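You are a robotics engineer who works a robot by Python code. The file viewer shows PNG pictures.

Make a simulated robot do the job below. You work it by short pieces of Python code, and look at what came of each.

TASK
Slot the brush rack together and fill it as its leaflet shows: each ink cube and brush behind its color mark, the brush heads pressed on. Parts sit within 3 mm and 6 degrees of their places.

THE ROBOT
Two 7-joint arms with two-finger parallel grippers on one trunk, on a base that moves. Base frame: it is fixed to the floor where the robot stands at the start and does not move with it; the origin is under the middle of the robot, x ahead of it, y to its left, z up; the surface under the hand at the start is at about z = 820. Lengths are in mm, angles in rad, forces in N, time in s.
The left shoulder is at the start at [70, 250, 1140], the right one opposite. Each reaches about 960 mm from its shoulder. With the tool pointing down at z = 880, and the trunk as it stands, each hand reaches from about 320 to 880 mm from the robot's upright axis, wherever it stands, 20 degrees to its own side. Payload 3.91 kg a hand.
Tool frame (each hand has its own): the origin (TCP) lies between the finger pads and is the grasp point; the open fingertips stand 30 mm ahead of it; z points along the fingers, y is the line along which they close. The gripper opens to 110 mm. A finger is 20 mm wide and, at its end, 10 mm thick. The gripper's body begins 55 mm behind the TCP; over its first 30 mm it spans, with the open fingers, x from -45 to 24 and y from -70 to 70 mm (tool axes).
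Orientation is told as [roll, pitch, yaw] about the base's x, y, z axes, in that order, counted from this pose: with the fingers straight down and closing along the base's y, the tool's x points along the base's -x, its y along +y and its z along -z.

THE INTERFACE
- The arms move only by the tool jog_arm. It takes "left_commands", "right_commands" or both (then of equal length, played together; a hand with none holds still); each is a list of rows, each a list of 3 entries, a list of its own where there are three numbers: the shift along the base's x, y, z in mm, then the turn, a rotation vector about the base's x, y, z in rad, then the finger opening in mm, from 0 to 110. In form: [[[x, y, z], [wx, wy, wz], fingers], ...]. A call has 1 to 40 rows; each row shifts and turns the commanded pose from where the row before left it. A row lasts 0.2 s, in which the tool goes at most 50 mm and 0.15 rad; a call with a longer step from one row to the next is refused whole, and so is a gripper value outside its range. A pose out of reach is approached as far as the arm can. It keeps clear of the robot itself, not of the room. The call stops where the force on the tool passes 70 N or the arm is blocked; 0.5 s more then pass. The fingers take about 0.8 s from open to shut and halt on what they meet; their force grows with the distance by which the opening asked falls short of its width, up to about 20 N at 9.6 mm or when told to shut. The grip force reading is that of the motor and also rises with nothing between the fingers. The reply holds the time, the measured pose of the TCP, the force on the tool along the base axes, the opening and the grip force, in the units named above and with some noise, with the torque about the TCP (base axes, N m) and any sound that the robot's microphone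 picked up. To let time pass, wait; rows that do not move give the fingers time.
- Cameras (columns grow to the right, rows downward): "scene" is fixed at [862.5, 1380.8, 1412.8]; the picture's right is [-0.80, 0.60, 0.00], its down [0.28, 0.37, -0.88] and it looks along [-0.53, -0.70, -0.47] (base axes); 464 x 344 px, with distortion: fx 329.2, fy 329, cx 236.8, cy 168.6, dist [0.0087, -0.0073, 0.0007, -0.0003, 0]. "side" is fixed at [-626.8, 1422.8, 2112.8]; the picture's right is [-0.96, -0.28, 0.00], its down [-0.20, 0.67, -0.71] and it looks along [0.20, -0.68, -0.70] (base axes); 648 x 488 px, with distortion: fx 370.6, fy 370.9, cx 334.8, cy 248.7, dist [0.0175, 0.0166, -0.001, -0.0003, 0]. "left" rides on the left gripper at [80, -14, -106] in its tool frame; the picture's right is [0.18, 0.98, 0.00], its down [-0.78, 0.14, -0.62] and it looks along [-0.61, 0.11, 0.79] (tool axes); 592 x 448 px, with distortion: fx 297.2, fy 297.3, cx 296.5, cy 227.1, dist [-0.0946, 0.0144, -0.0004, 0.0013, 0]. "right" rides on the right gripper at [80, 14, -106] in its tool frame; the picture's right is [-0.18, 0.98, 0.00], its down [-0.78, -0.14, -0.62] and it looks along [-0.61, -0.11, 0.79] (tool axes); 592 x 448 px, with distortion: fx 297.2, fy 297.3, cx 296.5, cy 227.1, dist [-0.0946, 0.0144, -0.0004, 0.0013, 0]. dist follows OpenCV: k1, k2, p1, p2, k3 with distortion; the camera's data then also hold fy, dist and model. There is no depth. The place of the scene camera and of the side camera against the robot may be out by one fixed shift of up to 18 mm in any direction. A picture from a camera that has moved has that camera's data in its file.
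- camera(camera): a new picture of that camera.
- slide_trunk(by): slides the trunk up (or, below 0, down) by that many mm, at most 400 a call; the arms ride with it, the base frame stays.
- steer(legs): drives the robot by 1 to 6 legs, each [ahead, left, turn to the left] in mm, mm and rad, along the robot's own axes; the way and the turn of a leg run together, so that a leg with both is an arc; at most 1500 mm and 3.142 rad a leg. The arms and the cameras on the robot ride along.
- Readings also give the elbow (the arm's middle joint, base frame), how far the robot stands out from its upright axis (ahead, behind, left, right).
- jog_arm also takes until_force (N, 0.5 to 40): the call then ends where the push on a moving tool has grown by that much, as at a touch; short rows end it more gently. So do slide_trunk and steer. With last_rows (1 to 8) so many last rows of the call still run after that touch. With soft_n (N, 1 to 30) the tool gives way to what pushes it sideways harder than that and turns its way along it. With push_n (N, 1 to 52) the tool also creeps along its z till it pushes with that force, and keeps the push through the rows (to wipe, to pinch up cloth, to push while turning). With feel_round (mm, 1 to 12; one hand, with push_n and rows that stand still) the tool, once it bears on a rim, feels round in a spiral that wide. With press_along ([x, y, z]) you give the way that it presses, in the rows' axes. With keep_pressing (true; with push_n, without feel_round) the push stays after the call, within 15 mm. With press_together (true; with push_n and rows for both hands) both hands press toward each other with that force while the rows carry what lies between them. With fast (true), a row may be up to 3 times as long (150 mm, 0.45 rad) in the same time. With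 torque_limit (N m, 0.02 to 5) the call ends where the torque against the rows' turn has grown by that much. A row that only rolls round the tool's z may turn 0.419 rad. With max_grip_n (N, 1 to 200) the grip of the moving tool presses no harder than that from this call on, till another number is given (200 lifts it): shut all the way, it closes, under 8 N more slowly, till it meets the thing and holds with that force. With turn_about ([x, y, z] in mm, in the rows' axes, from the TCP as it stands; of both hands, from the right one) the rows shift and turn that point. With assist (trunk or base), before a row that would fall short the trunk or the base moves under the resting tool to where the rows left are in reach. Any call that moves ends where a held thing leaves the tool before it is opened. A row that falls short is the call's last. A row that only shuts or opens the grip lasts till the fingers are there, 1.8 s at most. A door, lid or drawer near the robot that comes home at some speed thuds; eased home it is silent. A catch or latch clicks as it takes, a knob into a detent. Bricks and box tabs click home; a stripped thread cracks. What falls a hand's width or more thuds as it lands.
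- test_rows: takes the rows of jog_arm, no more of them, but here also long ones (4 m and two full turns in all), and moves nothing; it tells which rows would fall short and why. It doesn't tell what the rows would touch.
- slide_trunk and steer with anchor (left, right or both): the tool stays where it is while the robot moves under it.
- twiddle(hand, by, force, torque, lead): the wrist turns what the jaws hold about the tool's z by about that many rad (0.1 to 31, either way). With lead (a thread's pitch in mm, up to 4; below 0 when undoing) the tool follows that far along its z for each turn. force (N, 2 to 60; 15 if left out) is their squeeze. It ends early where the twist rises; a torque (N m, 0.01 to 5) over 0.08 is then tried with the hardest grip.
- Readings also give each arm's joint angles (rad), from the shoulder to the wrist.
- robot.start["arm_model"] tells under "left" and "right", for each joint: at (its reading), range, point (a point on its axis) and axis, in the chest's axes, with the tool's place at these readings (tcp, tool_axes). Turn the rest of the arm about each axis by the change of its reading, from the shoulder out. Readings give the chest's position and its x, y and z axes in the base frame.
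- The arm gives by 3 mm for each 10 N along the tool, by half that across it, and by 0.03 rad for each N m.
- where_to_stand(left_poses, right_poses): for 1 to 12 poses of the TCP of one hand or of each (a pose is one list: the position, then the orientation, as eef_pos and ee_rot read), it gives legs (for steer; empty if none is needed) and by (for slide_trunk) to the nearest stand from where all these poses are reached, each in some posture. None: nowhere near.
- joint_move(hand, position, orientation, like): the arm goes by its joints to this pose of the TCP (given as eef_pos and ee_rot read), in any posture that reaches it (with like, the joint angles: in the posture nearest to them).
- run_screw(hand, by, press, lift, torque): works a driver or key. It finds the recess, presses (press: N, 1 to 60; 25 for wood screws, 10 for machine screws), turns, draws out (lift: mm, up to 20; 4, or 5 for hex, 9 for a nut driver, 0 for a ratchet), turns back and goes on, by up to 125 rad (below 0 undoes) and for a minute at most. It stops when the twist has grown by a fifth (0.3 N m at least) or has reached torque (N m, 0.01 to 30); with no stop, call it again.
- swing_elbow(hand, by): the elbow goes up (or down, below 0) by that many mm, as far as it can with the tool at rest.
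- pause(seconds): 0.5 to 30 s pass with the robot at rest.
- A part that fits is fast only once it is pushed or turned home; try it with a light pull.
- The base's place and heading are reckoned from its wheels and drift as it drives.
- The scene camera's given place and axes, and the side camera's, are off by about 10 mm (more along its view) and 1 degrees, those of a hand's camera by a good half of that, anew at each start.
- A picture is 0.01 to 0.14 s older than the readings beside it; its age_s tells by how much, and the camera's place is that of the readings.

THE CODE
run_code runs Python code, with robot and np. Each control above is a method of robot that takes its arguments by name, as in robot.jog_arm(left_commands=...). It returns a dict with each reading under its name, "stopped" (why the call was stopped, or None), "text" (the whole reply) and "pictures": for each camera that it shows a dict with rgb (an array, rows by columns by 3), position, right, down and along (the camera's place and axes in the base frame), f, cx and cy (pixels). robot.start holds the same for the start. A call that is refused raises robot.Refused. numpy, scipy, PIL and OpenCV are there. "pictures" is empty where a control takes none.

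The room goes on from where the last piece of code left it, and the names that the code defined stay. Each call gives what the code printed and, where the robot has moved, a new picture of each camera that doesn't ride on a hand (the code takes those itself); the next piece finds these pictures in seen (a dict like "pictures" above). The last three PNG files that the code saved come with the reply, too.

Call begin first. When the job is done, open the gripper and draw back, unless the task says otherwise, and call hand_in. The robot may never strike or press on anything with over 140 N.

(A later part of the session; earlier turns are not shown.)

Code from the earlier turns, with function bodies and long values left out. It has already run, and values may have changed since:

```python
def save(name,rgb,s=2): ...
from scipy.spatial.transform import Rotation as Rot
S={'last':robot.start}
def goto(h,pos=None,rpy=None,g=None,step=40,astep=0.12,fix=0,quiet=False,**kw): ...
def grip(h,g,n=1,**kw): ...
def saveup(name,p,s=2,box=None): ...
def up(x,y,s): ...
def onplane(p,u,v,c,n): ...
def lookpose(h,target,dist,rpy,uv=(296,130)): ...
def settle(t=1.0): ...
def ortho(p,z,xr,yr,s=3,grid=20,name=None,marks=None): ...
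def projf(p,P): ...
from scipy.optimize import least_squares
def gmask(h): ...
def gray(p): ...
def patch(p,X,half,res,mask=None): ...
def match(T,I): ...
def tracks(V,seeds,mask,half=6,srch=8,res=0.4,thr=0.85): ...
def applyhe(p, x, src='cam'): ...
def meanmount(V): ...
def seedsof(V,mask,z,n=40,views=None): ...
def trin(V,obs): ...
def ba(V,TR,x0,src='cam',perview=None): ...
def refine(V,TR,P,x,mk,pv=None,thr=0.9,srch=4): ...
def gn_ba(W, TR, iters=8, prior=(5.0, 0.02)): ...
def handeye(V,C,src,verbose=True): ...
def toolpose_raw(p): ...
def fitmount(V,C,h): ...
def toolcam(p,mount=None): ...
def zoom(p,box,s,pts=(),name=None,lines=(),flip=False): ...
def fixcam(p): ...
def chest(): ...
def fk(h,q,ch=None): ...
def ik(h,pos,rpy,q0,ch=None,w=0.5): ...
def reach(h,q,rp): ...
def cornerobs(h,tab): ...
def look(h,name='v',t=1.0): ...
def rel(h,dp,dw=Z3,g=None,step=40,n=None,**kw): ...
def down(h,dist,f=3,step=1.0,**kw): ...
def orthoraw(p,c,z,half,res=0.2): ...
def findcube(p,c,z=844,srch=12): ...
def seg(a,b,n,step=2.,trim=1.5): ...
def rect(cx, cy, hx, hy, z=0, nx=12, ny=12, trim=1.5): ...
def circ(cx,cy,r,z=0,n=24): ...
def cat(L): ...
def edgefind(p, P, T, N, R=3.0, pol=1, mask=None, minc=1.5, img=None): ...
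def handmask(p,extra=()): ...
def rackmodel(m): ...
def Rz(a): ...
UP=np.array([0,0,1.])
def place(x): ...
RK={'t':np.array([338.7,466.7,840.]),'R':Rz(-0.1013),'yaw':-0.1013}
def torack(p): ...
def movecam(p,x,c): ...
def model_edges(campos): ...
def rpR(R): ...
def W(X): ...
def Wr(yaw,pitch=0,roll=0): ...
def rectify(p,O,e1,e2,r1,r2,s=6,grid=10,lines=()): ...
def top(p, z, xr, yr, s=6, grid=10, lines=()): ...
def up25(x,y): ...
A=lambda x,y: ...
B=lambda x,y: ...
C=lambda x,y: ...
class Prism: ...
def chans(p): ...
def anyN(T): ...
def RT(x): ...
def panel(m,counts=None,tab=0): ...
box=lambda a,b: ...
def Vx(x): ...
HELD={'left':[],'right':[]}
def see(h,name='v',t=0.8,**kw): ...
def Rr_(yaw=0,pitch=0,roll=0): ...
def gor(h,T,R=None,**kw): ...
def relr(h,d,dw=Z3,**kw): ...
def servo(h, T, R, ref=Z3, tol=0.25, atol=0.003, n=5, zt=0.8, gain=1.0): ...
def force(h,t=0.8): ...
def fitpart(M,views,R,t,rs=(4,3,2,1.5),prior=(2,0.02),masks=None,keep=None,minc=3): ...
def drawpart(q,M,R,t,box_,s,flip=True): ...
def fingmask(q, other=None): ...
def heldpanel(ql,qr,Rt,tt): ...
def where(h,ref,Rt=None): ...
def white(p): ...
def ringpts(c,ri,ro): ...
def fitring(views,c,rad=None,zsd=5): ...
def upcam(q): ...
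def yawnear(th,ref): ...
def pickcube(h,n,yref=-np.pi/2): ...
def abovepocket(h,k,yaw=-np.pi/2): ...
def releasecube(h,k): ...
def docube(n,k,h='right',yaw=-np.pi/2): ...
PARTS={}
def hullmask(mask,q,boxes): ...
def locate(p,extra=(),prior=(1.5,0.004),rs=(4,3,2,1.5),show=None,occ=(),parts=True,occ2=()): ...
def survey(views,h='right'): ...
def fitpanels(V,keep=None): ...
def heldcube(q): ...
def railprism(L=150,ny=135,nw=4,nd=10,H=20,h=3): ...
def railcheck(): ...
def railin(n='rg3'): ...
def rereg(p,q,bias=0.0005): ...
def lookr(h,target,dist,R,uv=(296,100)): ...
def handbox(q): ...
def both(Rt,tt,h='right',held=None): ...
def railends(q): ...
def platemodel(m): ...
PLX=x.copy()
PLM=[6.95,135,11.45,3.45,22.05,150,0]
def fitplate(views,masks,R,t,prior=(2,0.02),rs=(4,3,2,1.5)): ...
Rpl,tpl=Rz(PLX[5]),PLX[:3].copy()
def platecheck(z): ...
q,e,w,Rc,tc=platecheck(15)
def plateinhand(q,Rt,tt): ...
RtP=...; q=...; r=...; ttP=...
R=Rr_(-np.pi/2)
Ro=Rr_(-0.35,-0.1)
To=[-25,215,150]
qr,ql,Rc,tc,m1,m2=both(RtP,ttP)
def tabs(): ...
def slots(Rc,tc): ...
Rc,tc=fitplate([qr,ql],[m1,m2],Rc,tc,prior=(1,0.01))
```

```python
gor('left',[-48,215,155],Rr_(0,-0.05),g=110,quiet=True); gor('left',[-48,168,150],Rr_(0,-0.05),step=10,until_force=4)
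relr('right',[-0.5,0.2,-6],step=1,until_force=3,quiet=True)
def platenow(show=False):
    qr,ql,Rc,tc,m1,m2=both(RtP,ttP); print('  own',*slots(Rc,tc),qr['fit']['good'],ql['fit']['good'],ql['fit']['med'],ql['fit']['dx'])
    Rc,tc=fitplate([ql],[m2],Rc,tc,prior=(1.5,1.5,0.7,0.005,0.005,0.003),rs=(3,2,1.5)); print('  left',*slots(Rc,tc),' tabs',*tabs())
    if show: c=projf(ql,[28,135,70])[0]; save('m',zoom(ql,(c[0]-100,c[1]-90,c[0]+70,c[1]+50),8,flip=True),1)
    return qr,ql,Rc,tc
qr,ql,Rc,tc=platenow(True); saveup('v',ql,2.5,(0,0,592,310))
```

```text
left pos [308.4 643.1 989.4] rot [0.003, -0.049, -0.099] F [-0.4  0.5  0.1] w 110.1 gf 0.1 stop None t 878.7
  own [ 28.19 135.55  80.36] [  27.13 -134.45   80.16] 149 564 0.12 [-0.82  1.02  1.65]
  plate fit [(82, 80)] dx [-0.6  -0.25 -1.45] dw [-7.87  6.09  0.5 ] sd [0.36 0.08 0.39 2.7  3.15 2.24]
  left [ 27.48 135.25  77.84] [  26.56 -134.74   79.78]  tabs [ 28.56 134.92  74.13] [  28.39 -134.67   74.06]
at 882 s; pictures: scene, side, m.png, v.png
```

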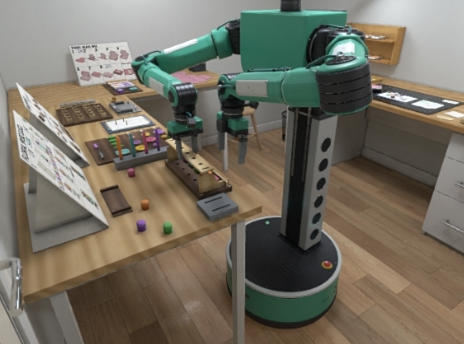

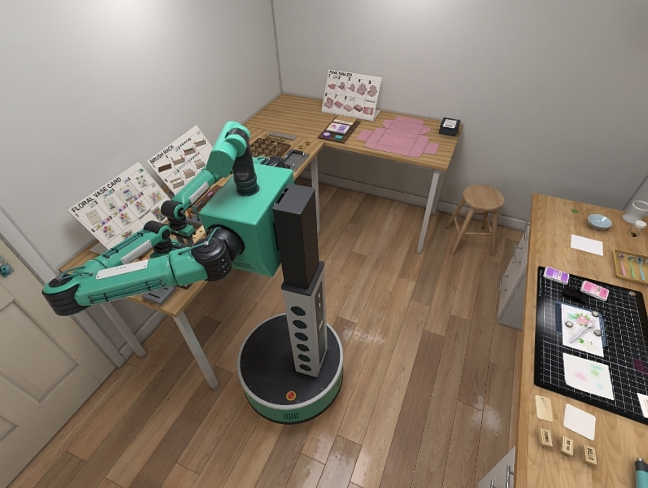

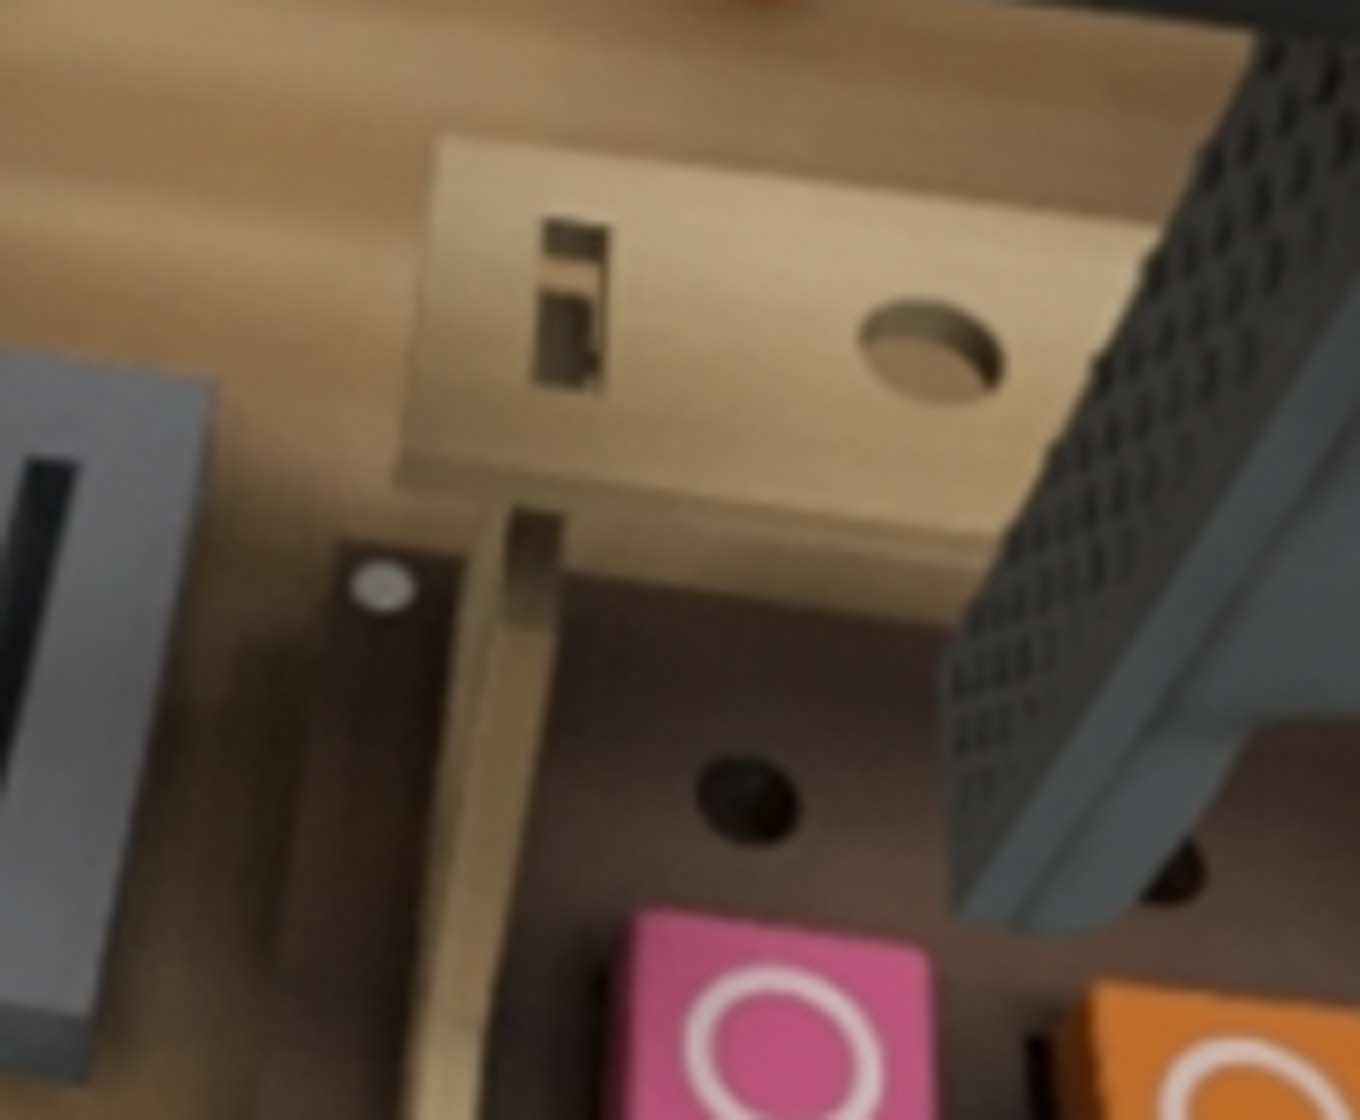

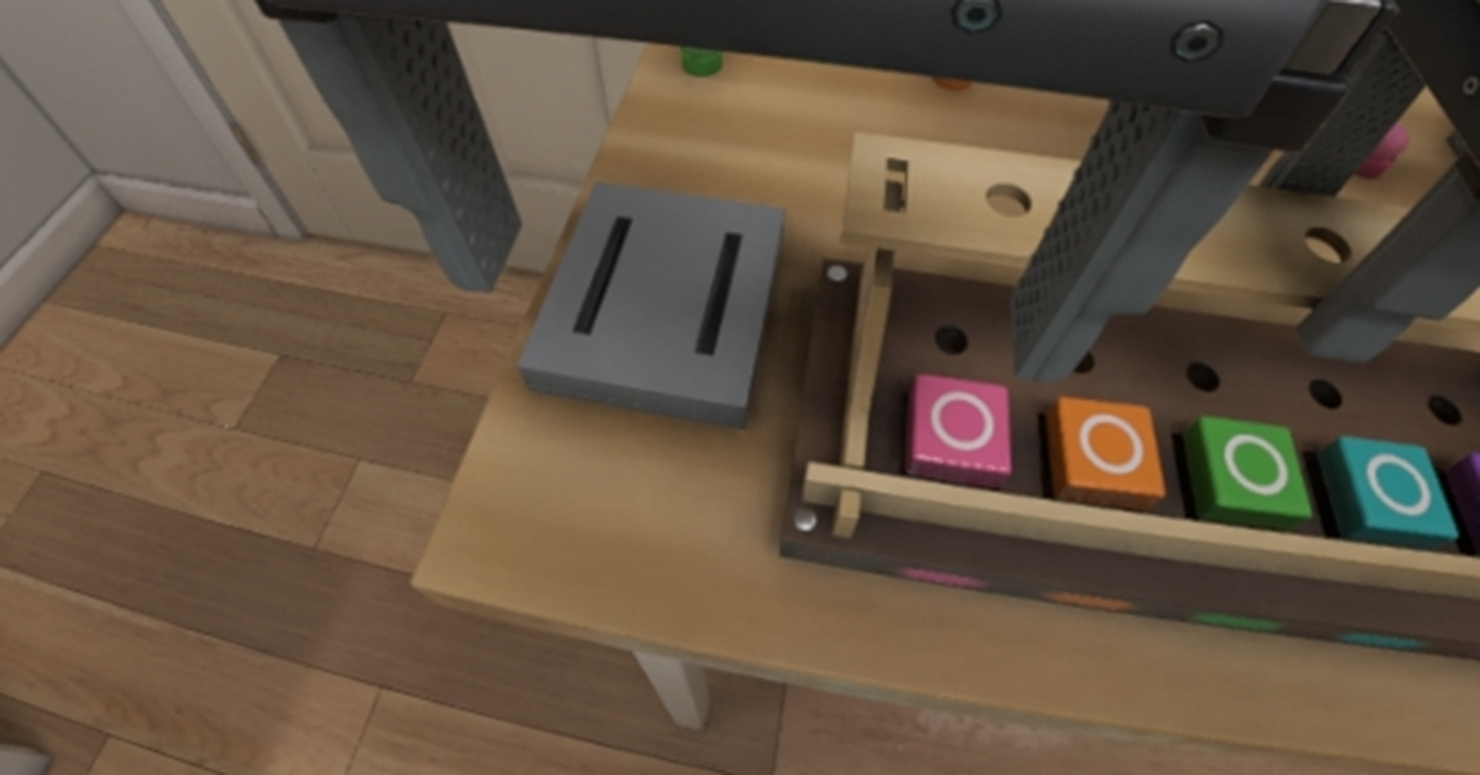

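```python
def plate_err():
    qr,ql,Rc,tc=platenow(True); own=qr['T']+qr['R']@ttP+qr['R']@RtP@[0,0,-6]; lf=tc+Rc@[0,0,-6]
    cur=np.array([(own[0]+lf[0])/2,0.25*own[1]+0.75*lf[1],(own[2]+lf[2])/2]); print('  now',cur); return cur
relr('right',[1.1,-0.15,-1.5],step=0.7,until_force=3,quiet=True)
for i in range(4):
    cur=plate_err(); e=np.array([28.45,0.13])-cur[:2]
    if abs(e[0])<0.4 and abs(e[1])<0.2: break
    relr('right',np.r_[e*0.7,0],step=1,quiet=True)
```

```text
own [ 30.05 135.48  78.32] [  28.94 -134.52   78.1 ] 152 556 0.12 [-0.85  0.99  1.64]
  plate fit [(84, 82)] dx [-0.86 -0.36 -1.49] dw [-8.34  6.88 -0.01] sd [0.37 0.08 0.39 2.68 3.14 2.24]
  left [ 29.15 135.06  75.71] [  28.04 -134.93   77.74]  tabs [ 28.56 134.92  74.13] [  28.39 -134.67   74.06]
  now [29.05  0.17 77.47]
  own [ 30.17 136.24  78.46] [  29.04 -133.76   78.18] 150 564 0.11 [-0.88  1.    1.67]
  plate fit [(84, 82)] dx [-0.9  -0.34 -1.44] dw [-8.98  6.45  0.28] sd [0.37 0.08 0.4  2.66 3.14 2.24]
  left [ 29.19 135.84  75.8 ] [  28.14 -134.15   77.95]  tabs [ 28.56 134.92  74.13] [  28.39 -134.67   74.06]
  now [29.14  0.94 77.6 ]
  own [ 29.61 135.64  78.07] [  28.66 -134.36   78.11] 149 559 0.12 [-0.82  0.96  1.63]
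  plate fit [(85, 82)] dx [-0.69 -0.35 -1.33] dw [-7.44  7.15 -0.43] sd [0.37 0.08 0.4  2.68 3.12 2.24]
  left [ 28.93 135.24  75.73] [  27.88 -134.75   77.79]  tabs [ 28.56 134.92  74.13] [  28.39 -134.67   74.06]
  now [28.77  0.34 77.43]
  own [ 29.6  135.59  78.03] [  28.66 -134.41   78.11] 147 563 0.12 [-0.81  1.01  1.63]
  plate fit [(85, 82)] dx [-0.67 -0.31 -1.34] dw [-6.96  7.07 -0.51] sd [0.37 0.08 0.39 2.69 3.12 2.24]
  left [ 28.95 135.23  75.75] [  27.88 -134.76   77.71]  tabs [ 28.56 134.92  74.13] [  28.39 -134.67   74.06]
  now [28.78  0.33 77.4 ]
at 887 s; pictures: scene, side, m.png
```

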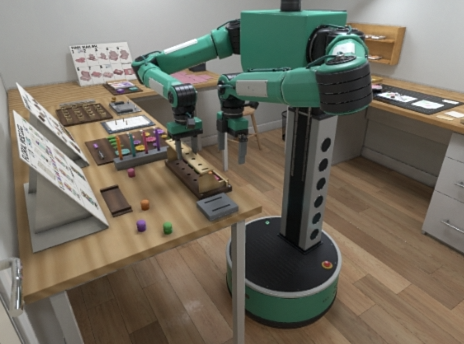

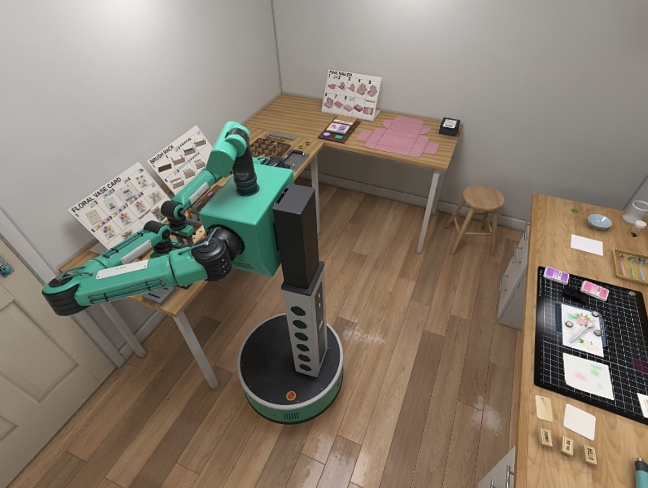

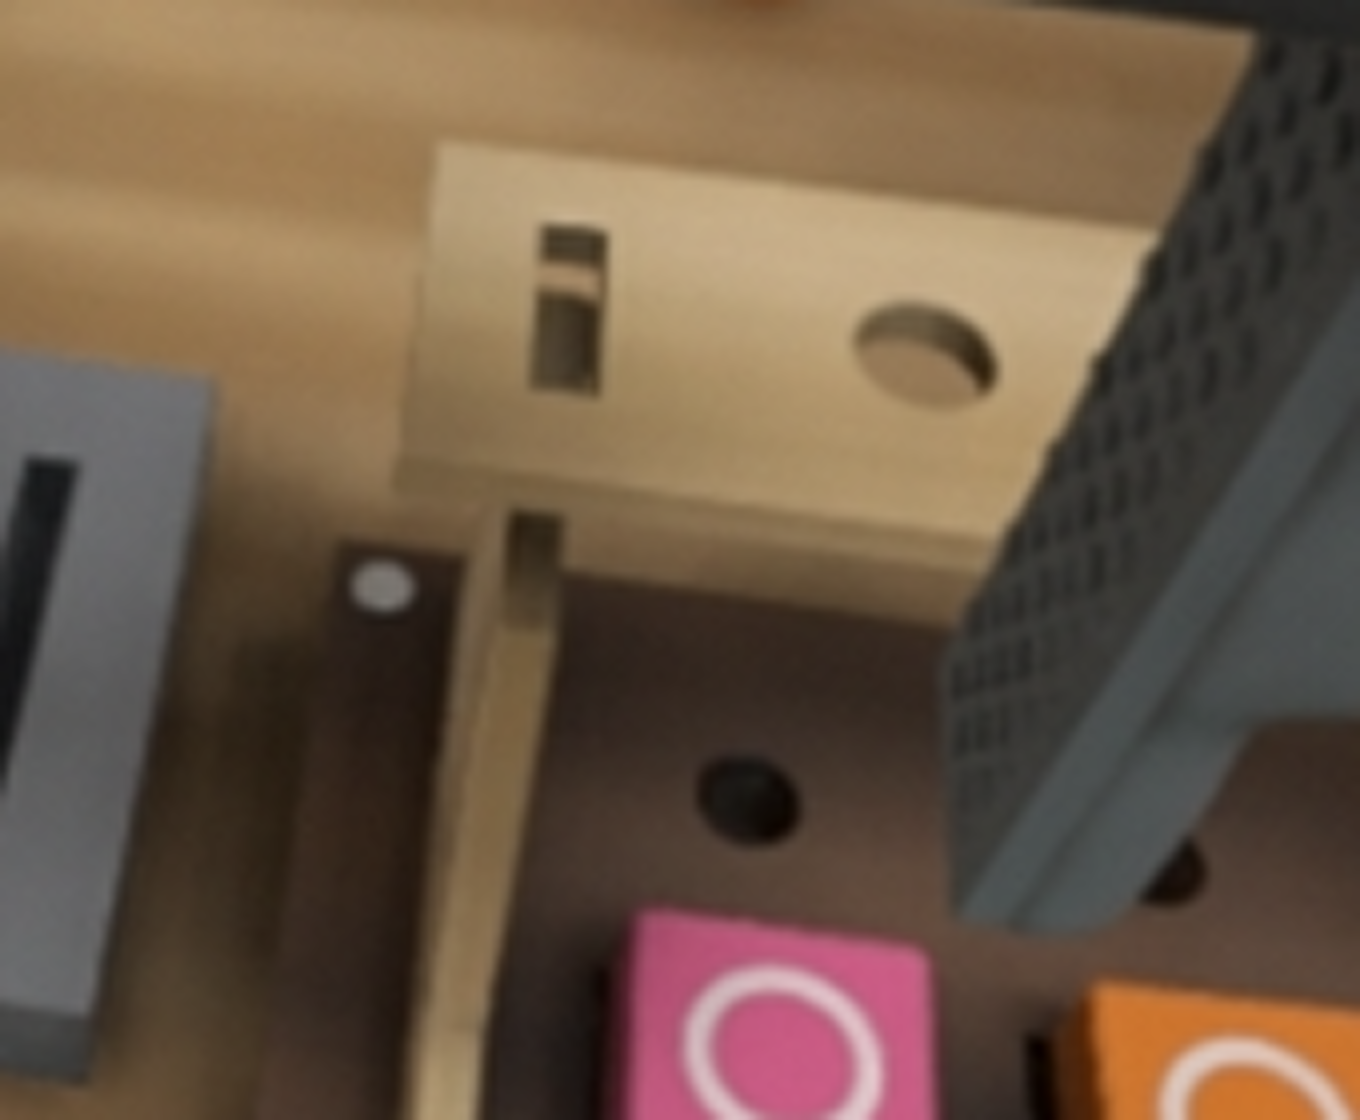

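```python
def ft(h):
    r=settle(1.0); print('  F',RK['R'].T@np.array(r[h+'_mean force']),'M',np.round(RK['R'].T@np.array(r[h+'_wrist_torque']),3).tolist())
for i in range(4):
    r=relr('right',[-0.1*(i==0),-0.15*(i==0),-2],step=0.4,until_force=2,quiet=True); ft('right'); cur=plate_err()
    if r['stopped'] or np.array(S['last']['right_mean force'])[2]>0.9: break
```

```text
F [-0.12 -0.04 -0.39] M [0.008, 0.021, 0.0]
  own [ 28.71 134.79  75.91] [  27.87 -135.21   76.12] 149 554 0.12 [-0.81  0.99  1.62]
  plate fit [(83, 79)] dx [-0.48 -0.33 -1.13] dw [-6.26  4.88  0.71] sd [0.37 0.08 0.4  2.8  3.22 2.27]
  left [ 28.1  134.43  73.93] [  27.46 -135.57   75.84]  tabs [ 28.56 134.92  74.13] [  28.39 -134.67   74.06]
  now [28.04 -0.48 75.45]
  F [-0.24 -0.21 -0.41] M [-0.013, 0.029, 0.0]
  own [ 29.85 134.68  74.2 ] [  28.74 -135.32   74.09] 149 559 0.12 [-0.83  0.97  1.63]
  plate fit [(83, 80)] dx [-0.62 -0.25 -1.23] dw [-7.62  3.36  1.32] sd [0.38 0.08 0.41 2.75 3.22 2.24]
  left [ 29.03 134.38  71.95] [  28.28 -135.61   73.89]  tabs [ 28.56 134.92  74.13] [  28.39 -134.67   74.06]
  now [28.97 -0.54 73.53]
  F [ 0.09  0.08 -0.6 ] M [0.01, 0.001, -0.01]
  own [ 29.04 134.86  72.05] [  28.15 -135.14   72.11] 153 557 0.13 [-0.47  1.06  1.57]
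  plate fit [(76, 74)] dx [-0.43 -0.42 -1.48] dw [-7.55  5.08  0.35] sd [0.39 0.09 0.42 2.85 3.27 2.29]
  left [ 28.54 134.39  69.55] [  27.74 -135.6    71.65]  tabs [ 28.56 134.92  74.13] [  28.39 -134.67   74.06]
  now [28.37 -0.49 71.34]
  F [-0.37  0.09 -0.47] M [-0.025, -0.053, -0.01]
  own [ 29.18 135.35  70.34] [  28.18 -134.65   70.18] 157 541 0.13 [-0.34  1.11  1.51]
  plate fit [(85, 67)] dx [-0.59 -0.32 -1.38] dw [-8.77  4.7   0.9 ] sd [0.41 0.12 0.46 2.82 3.43 2.27]
  left [ 28.44 134.97  67.77] [  27.68 -135.02   69.98]  tabs [ 28.56 134.92  74.13] [  28.39 -134.67   74.06]
  now [28.37  0.07 69.57]
at 900 s; pictures: scene, side, m.png
```

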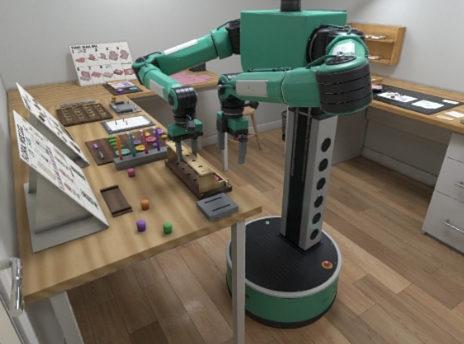

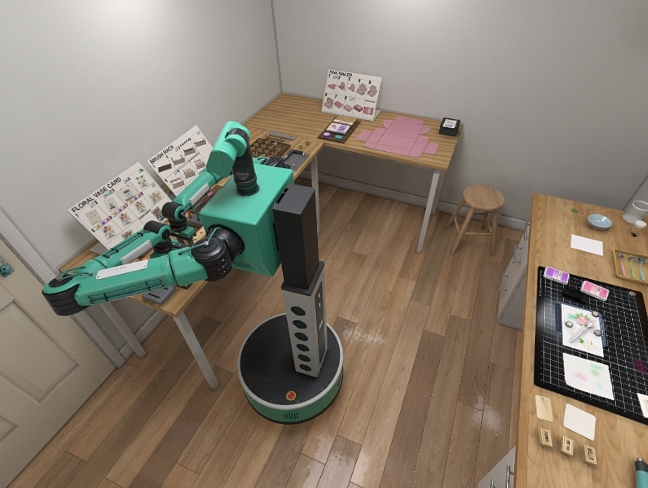

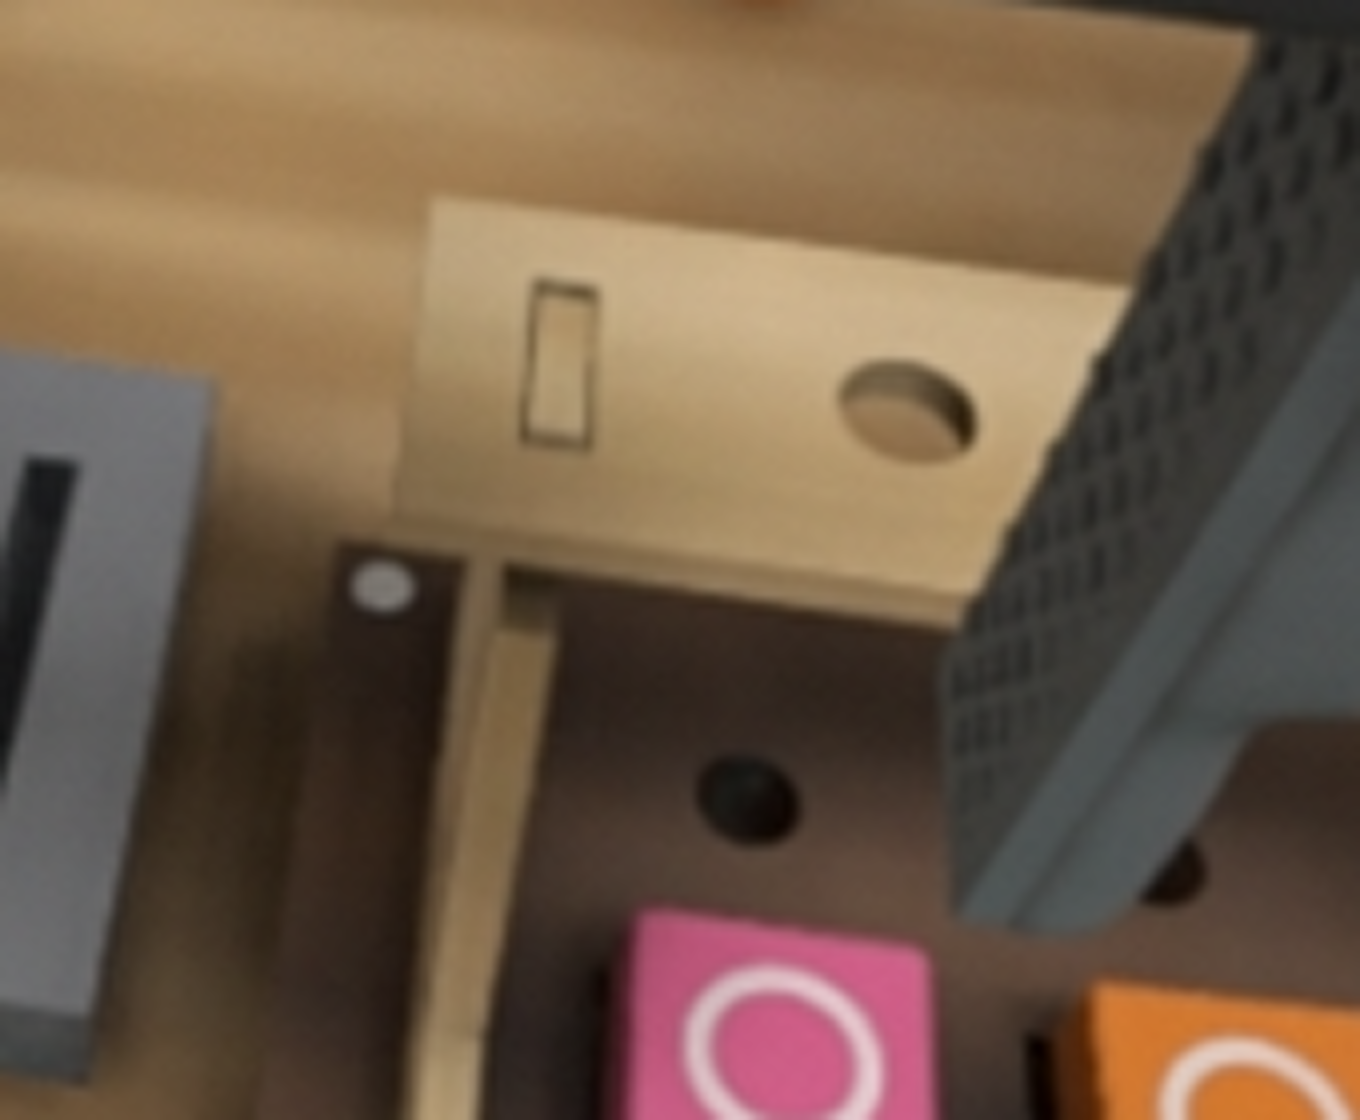

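```python
r=relr('right',[0,0,-6],step=0.5,until_force=3); ft('right'); cur=plate_err()
if not r['stopped']:
    r=relr('right',[0,0,-8],step=0.5,until_force=6); ft('right'); cur=plate_err()
q=see('right'); plateinhand(q,RtP,ttP);
```

```text
right pos [367.9 465.9 924. ] rot [0.001, -0.002, -1.67] F [ 0.7  0.7 -0.2] w 43.8 gf 15.3 stop None t 902.8
  F [-0.13 -0.11 -0.27] M [0.0, 0.0, -0.01]
  own [ 29.29 135.39  64.04] [  28.34 -134.61   64.03] 159 543 0.13 [-0.11  1.11  1.42]
  plate fit [(77, 68)] dx [-0.62 -0.25 -1.22] dw [-8.75  8.79  0.62] sd [0.38 0.12 0.44 2.96 3.51 2.31]
  left [ 28.53 135.09  61.64] [  27.76 -134.9    64.  ]  tabs [ 28.56 134.92  74.13] [  28.39 -134.67   74.06]
  now [28.48  0.17 63.43]
right pos [367.3 466.3 921. ] rot [0.003, 0.0, -1.671] F [-1.1 -0.8  0.9] w 43.8 gf 15.6 stop stopped in row 14 (right hand): the force on the tool changed by as much as was asked; the commanded pose now lies on the row's line, as far along as the tool got t 907.9
  F [-0.16  0.02 -0.04] M [0.065, -0.044, 0.01]
  own [ 29.25 135.12  61.52] [  28.24 -134.87   61.24] 156 537 0.13 [-0.16  1.09  1.55]
  plate fit [(76, 66)] dx [-0.55 -0.35 -1.21] dw [-8.46  6.82  0.69] sd [0.39 0.12 0.47 2.93 3.54 2.26]
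  left [ 28.56 134.72  59.17] [  27.74 -135.27   61.18]  tabs [ 28.56 134.92  74.13] [  28.39 -134.67   74.06]
  now [28.45 -0.18 60.78]
  plate fit [(90, 66)] dx [ 0.04  0.02 -0.42] dw [ 7.73  7.84 -1.37] sd [0.07 0.03 0.13 9.78 2.13 0.59]
  in hand [ 0.96 -0.1  14.84] [-5.78  2.51 -1.01]
at 910 s; pictures: scene, side, m.png
```

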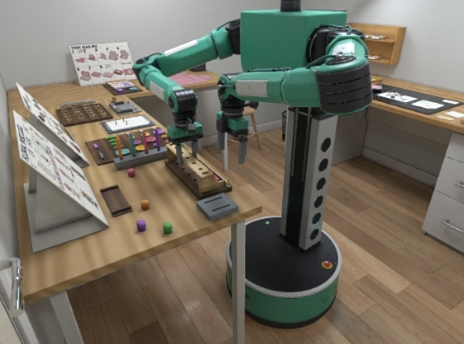

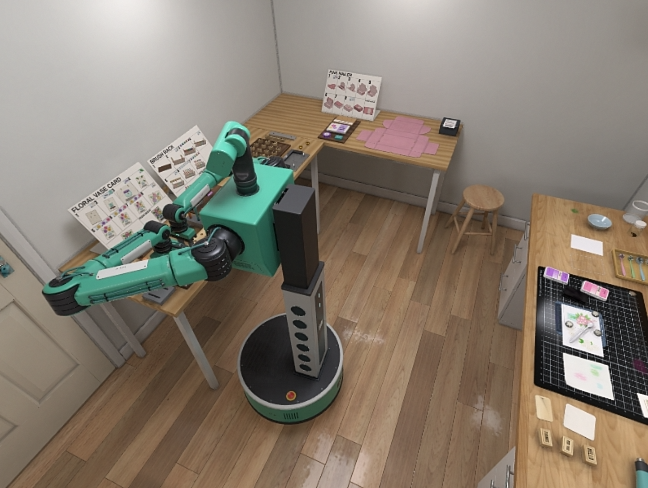

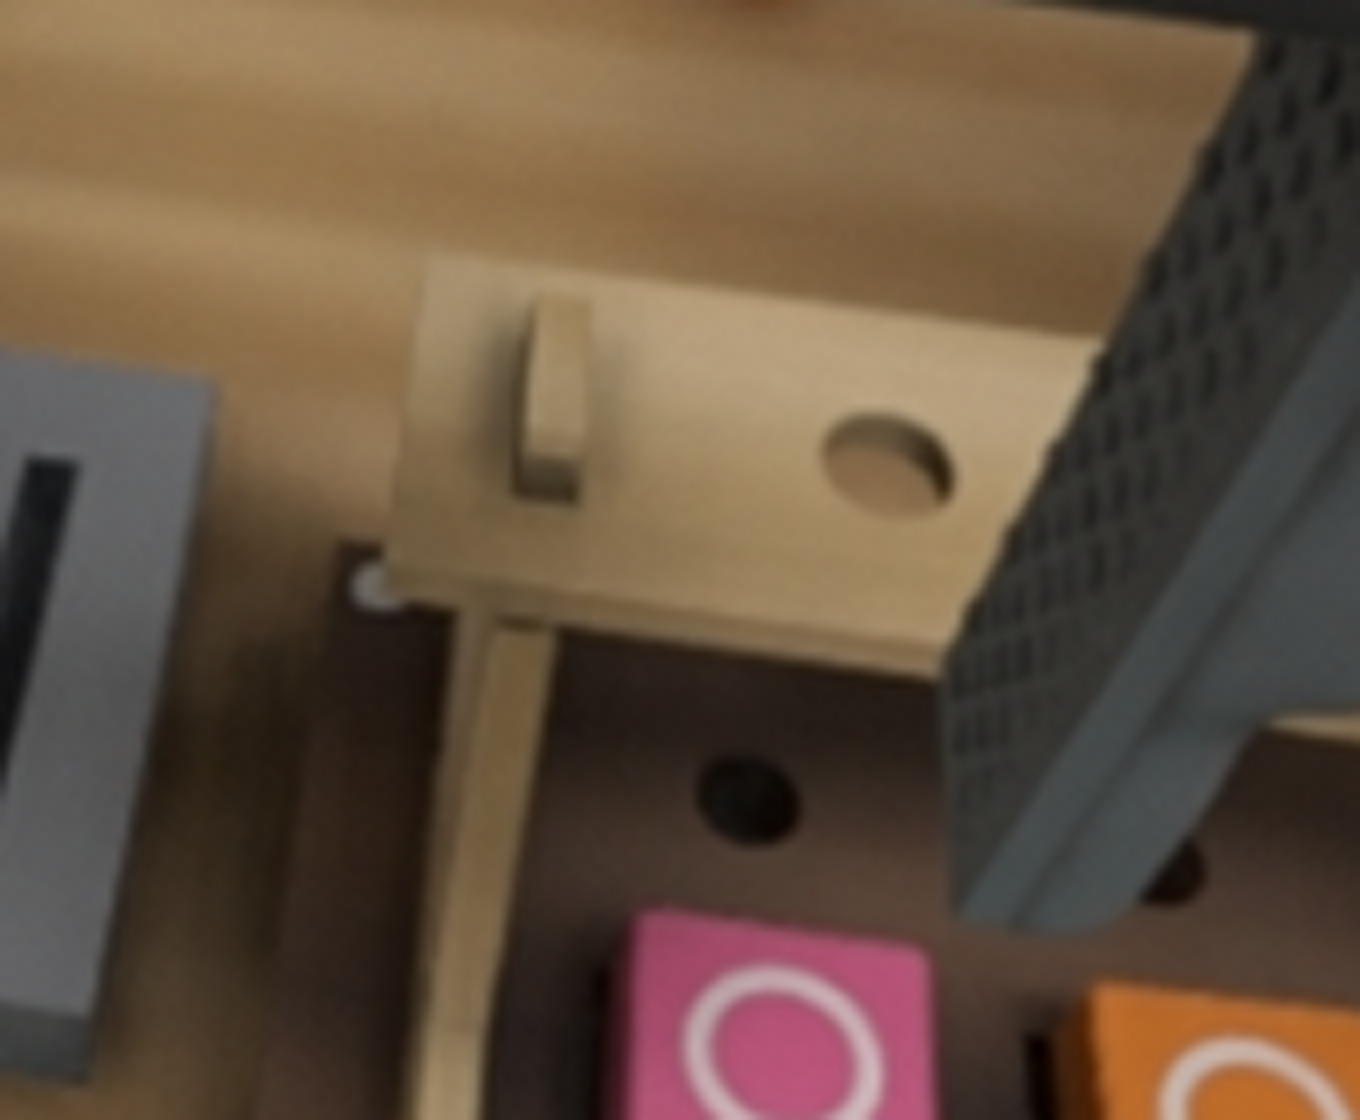

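```python
grip('right',50); grip('right',64); HELD['right']=[]
gor('left',[-48,280,200],quiet=True); goto('left',[330,880,1120],[0,0,0],quiet=True)
relr('right',[0,0,40],step=8,quiet=True); relr('right',[0,0,60],g=110,step=20,quiet=True)
OCC2=[box((5,-151,59),(51,151,67))]
V=survey([([10,70,175],Rr_(0,0.0)),([10,-70,180],Rr_(0,0.0)),([28,-60,175],Rr_(-1.57,0.0)),([20,70,175],Rr_(-1.3,0.05))])
Rpl,tpl=fitplate(V,[handmask(q) for q in V],np.eye(3),np.array([28.4,0,66])); print(tpl,slots(Rpl,tpl))
saveup('v',V[1],2.5,(0,0,592,310))
HV=[]
for T,R in [([110,-140,175],Rr_(-1.57,-0.2)),([60,-200,175],Rr_(0,0)),([130,-215,180],Rr_(-0.3,0.05)),([30,-150,170],Rr_(-1.0,-0.15))]:
    gor('right',T,R,quiet=True); HV.append(see('right')); print(HV[-1]['fit'])
saveup('v2',HV[0],2.5,(0,0,592,310)); saveup('v3',HV[1],2.5,(0,0,592,310))
```

```text
right pos [366.9 466.4 921.2] rot [0.001, 0.0, -1.671] F [-1.1 -0.8  0.7] w 49.6 gf 0.0 stop None t 911.0
right pos [367.2 466.4 920.6] rot [0.003, 0.008, -1.669] F [-0.2  0.7  0.1] w 63.7 gf 0.0 stop None t 911.8
{'n': 388, 'good': 385, 'med': 0.06, 'dx': array([0.54, 0.99, 0.68]), 'dw': array([-0.98,  0.93,  1.34]), 'sd': array([0.26, 0.13, 0.12])}
{'n': 377, 'good': 372, 'med': 0.07, 'dx': array([-0.01,  0.85,  0.58]), 'dw': array([-0.49,  1.7 ,  1.95]), 'sd': array([0.28, 0.14, 0.11])}
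{'n': 242, 'good': 230, 'med': 0.09, 'dx': array([ 0.35, -0.11,  0.43]), 'dw': array([0.23, 5.03, 2.92]), 'sd': array([0.27, 0.35, 0.24])}
{'n': 363, 'good': 363, 'med': 0.07, 'dx': array([0.34, 1.06, 0.25]), 'dw': array([-0.1 ,  5.71,  1.54]), 'sd': array([0.29, 0.17, 0.3 ])}
  plate fit [(286, 277), (289, 278), (175, 158), (220, 197)] dx [-0.47 -0.11 -0.03] dw [ 0.28 13.86 -0.52] sd [0.01 0.02 0.03 0.32 1.77 0.17]
[27.93 -0.11 65.97] [array([ 27.91, 134.89,  60.01]), array([  27.77, -135.11,   59.93])]
{'n': 233, 'good': 195, 'med': 0.15, 'dx': array([1.54, 1.22, 2.48]), 'dw': array([-0.78,  1.27,  4.11]), 'sd': array([0.15, 0.28, 0.31])}
{'n': 21, 'good': 20, 'med': 0.05, 'dx': array([-0.44,  0.67,  0.42]), 'dw': array([0.2 , 0.13, 0.47]), 'sd': array([0.73, 0.63, 1.26])}
{'n': 0, 'good': 0, 'med': None, 'dx': array([0., 0., 0.]), 'dw': array([0., 0., 0.]), 'sd': array([1.5, 1.5, 1.5])}
{'n': 170, 'good': 146, 'med': 0.12, 'dx': array([0.86, 1.01, 1.17]), 'dw': array([-0.05,  0.83,  5.4 ]), 'sd': array([0.29, 0.24, 0.4 ])}
at 941 s; pictures: scene, side, v.png, v2.png, v3.png
```

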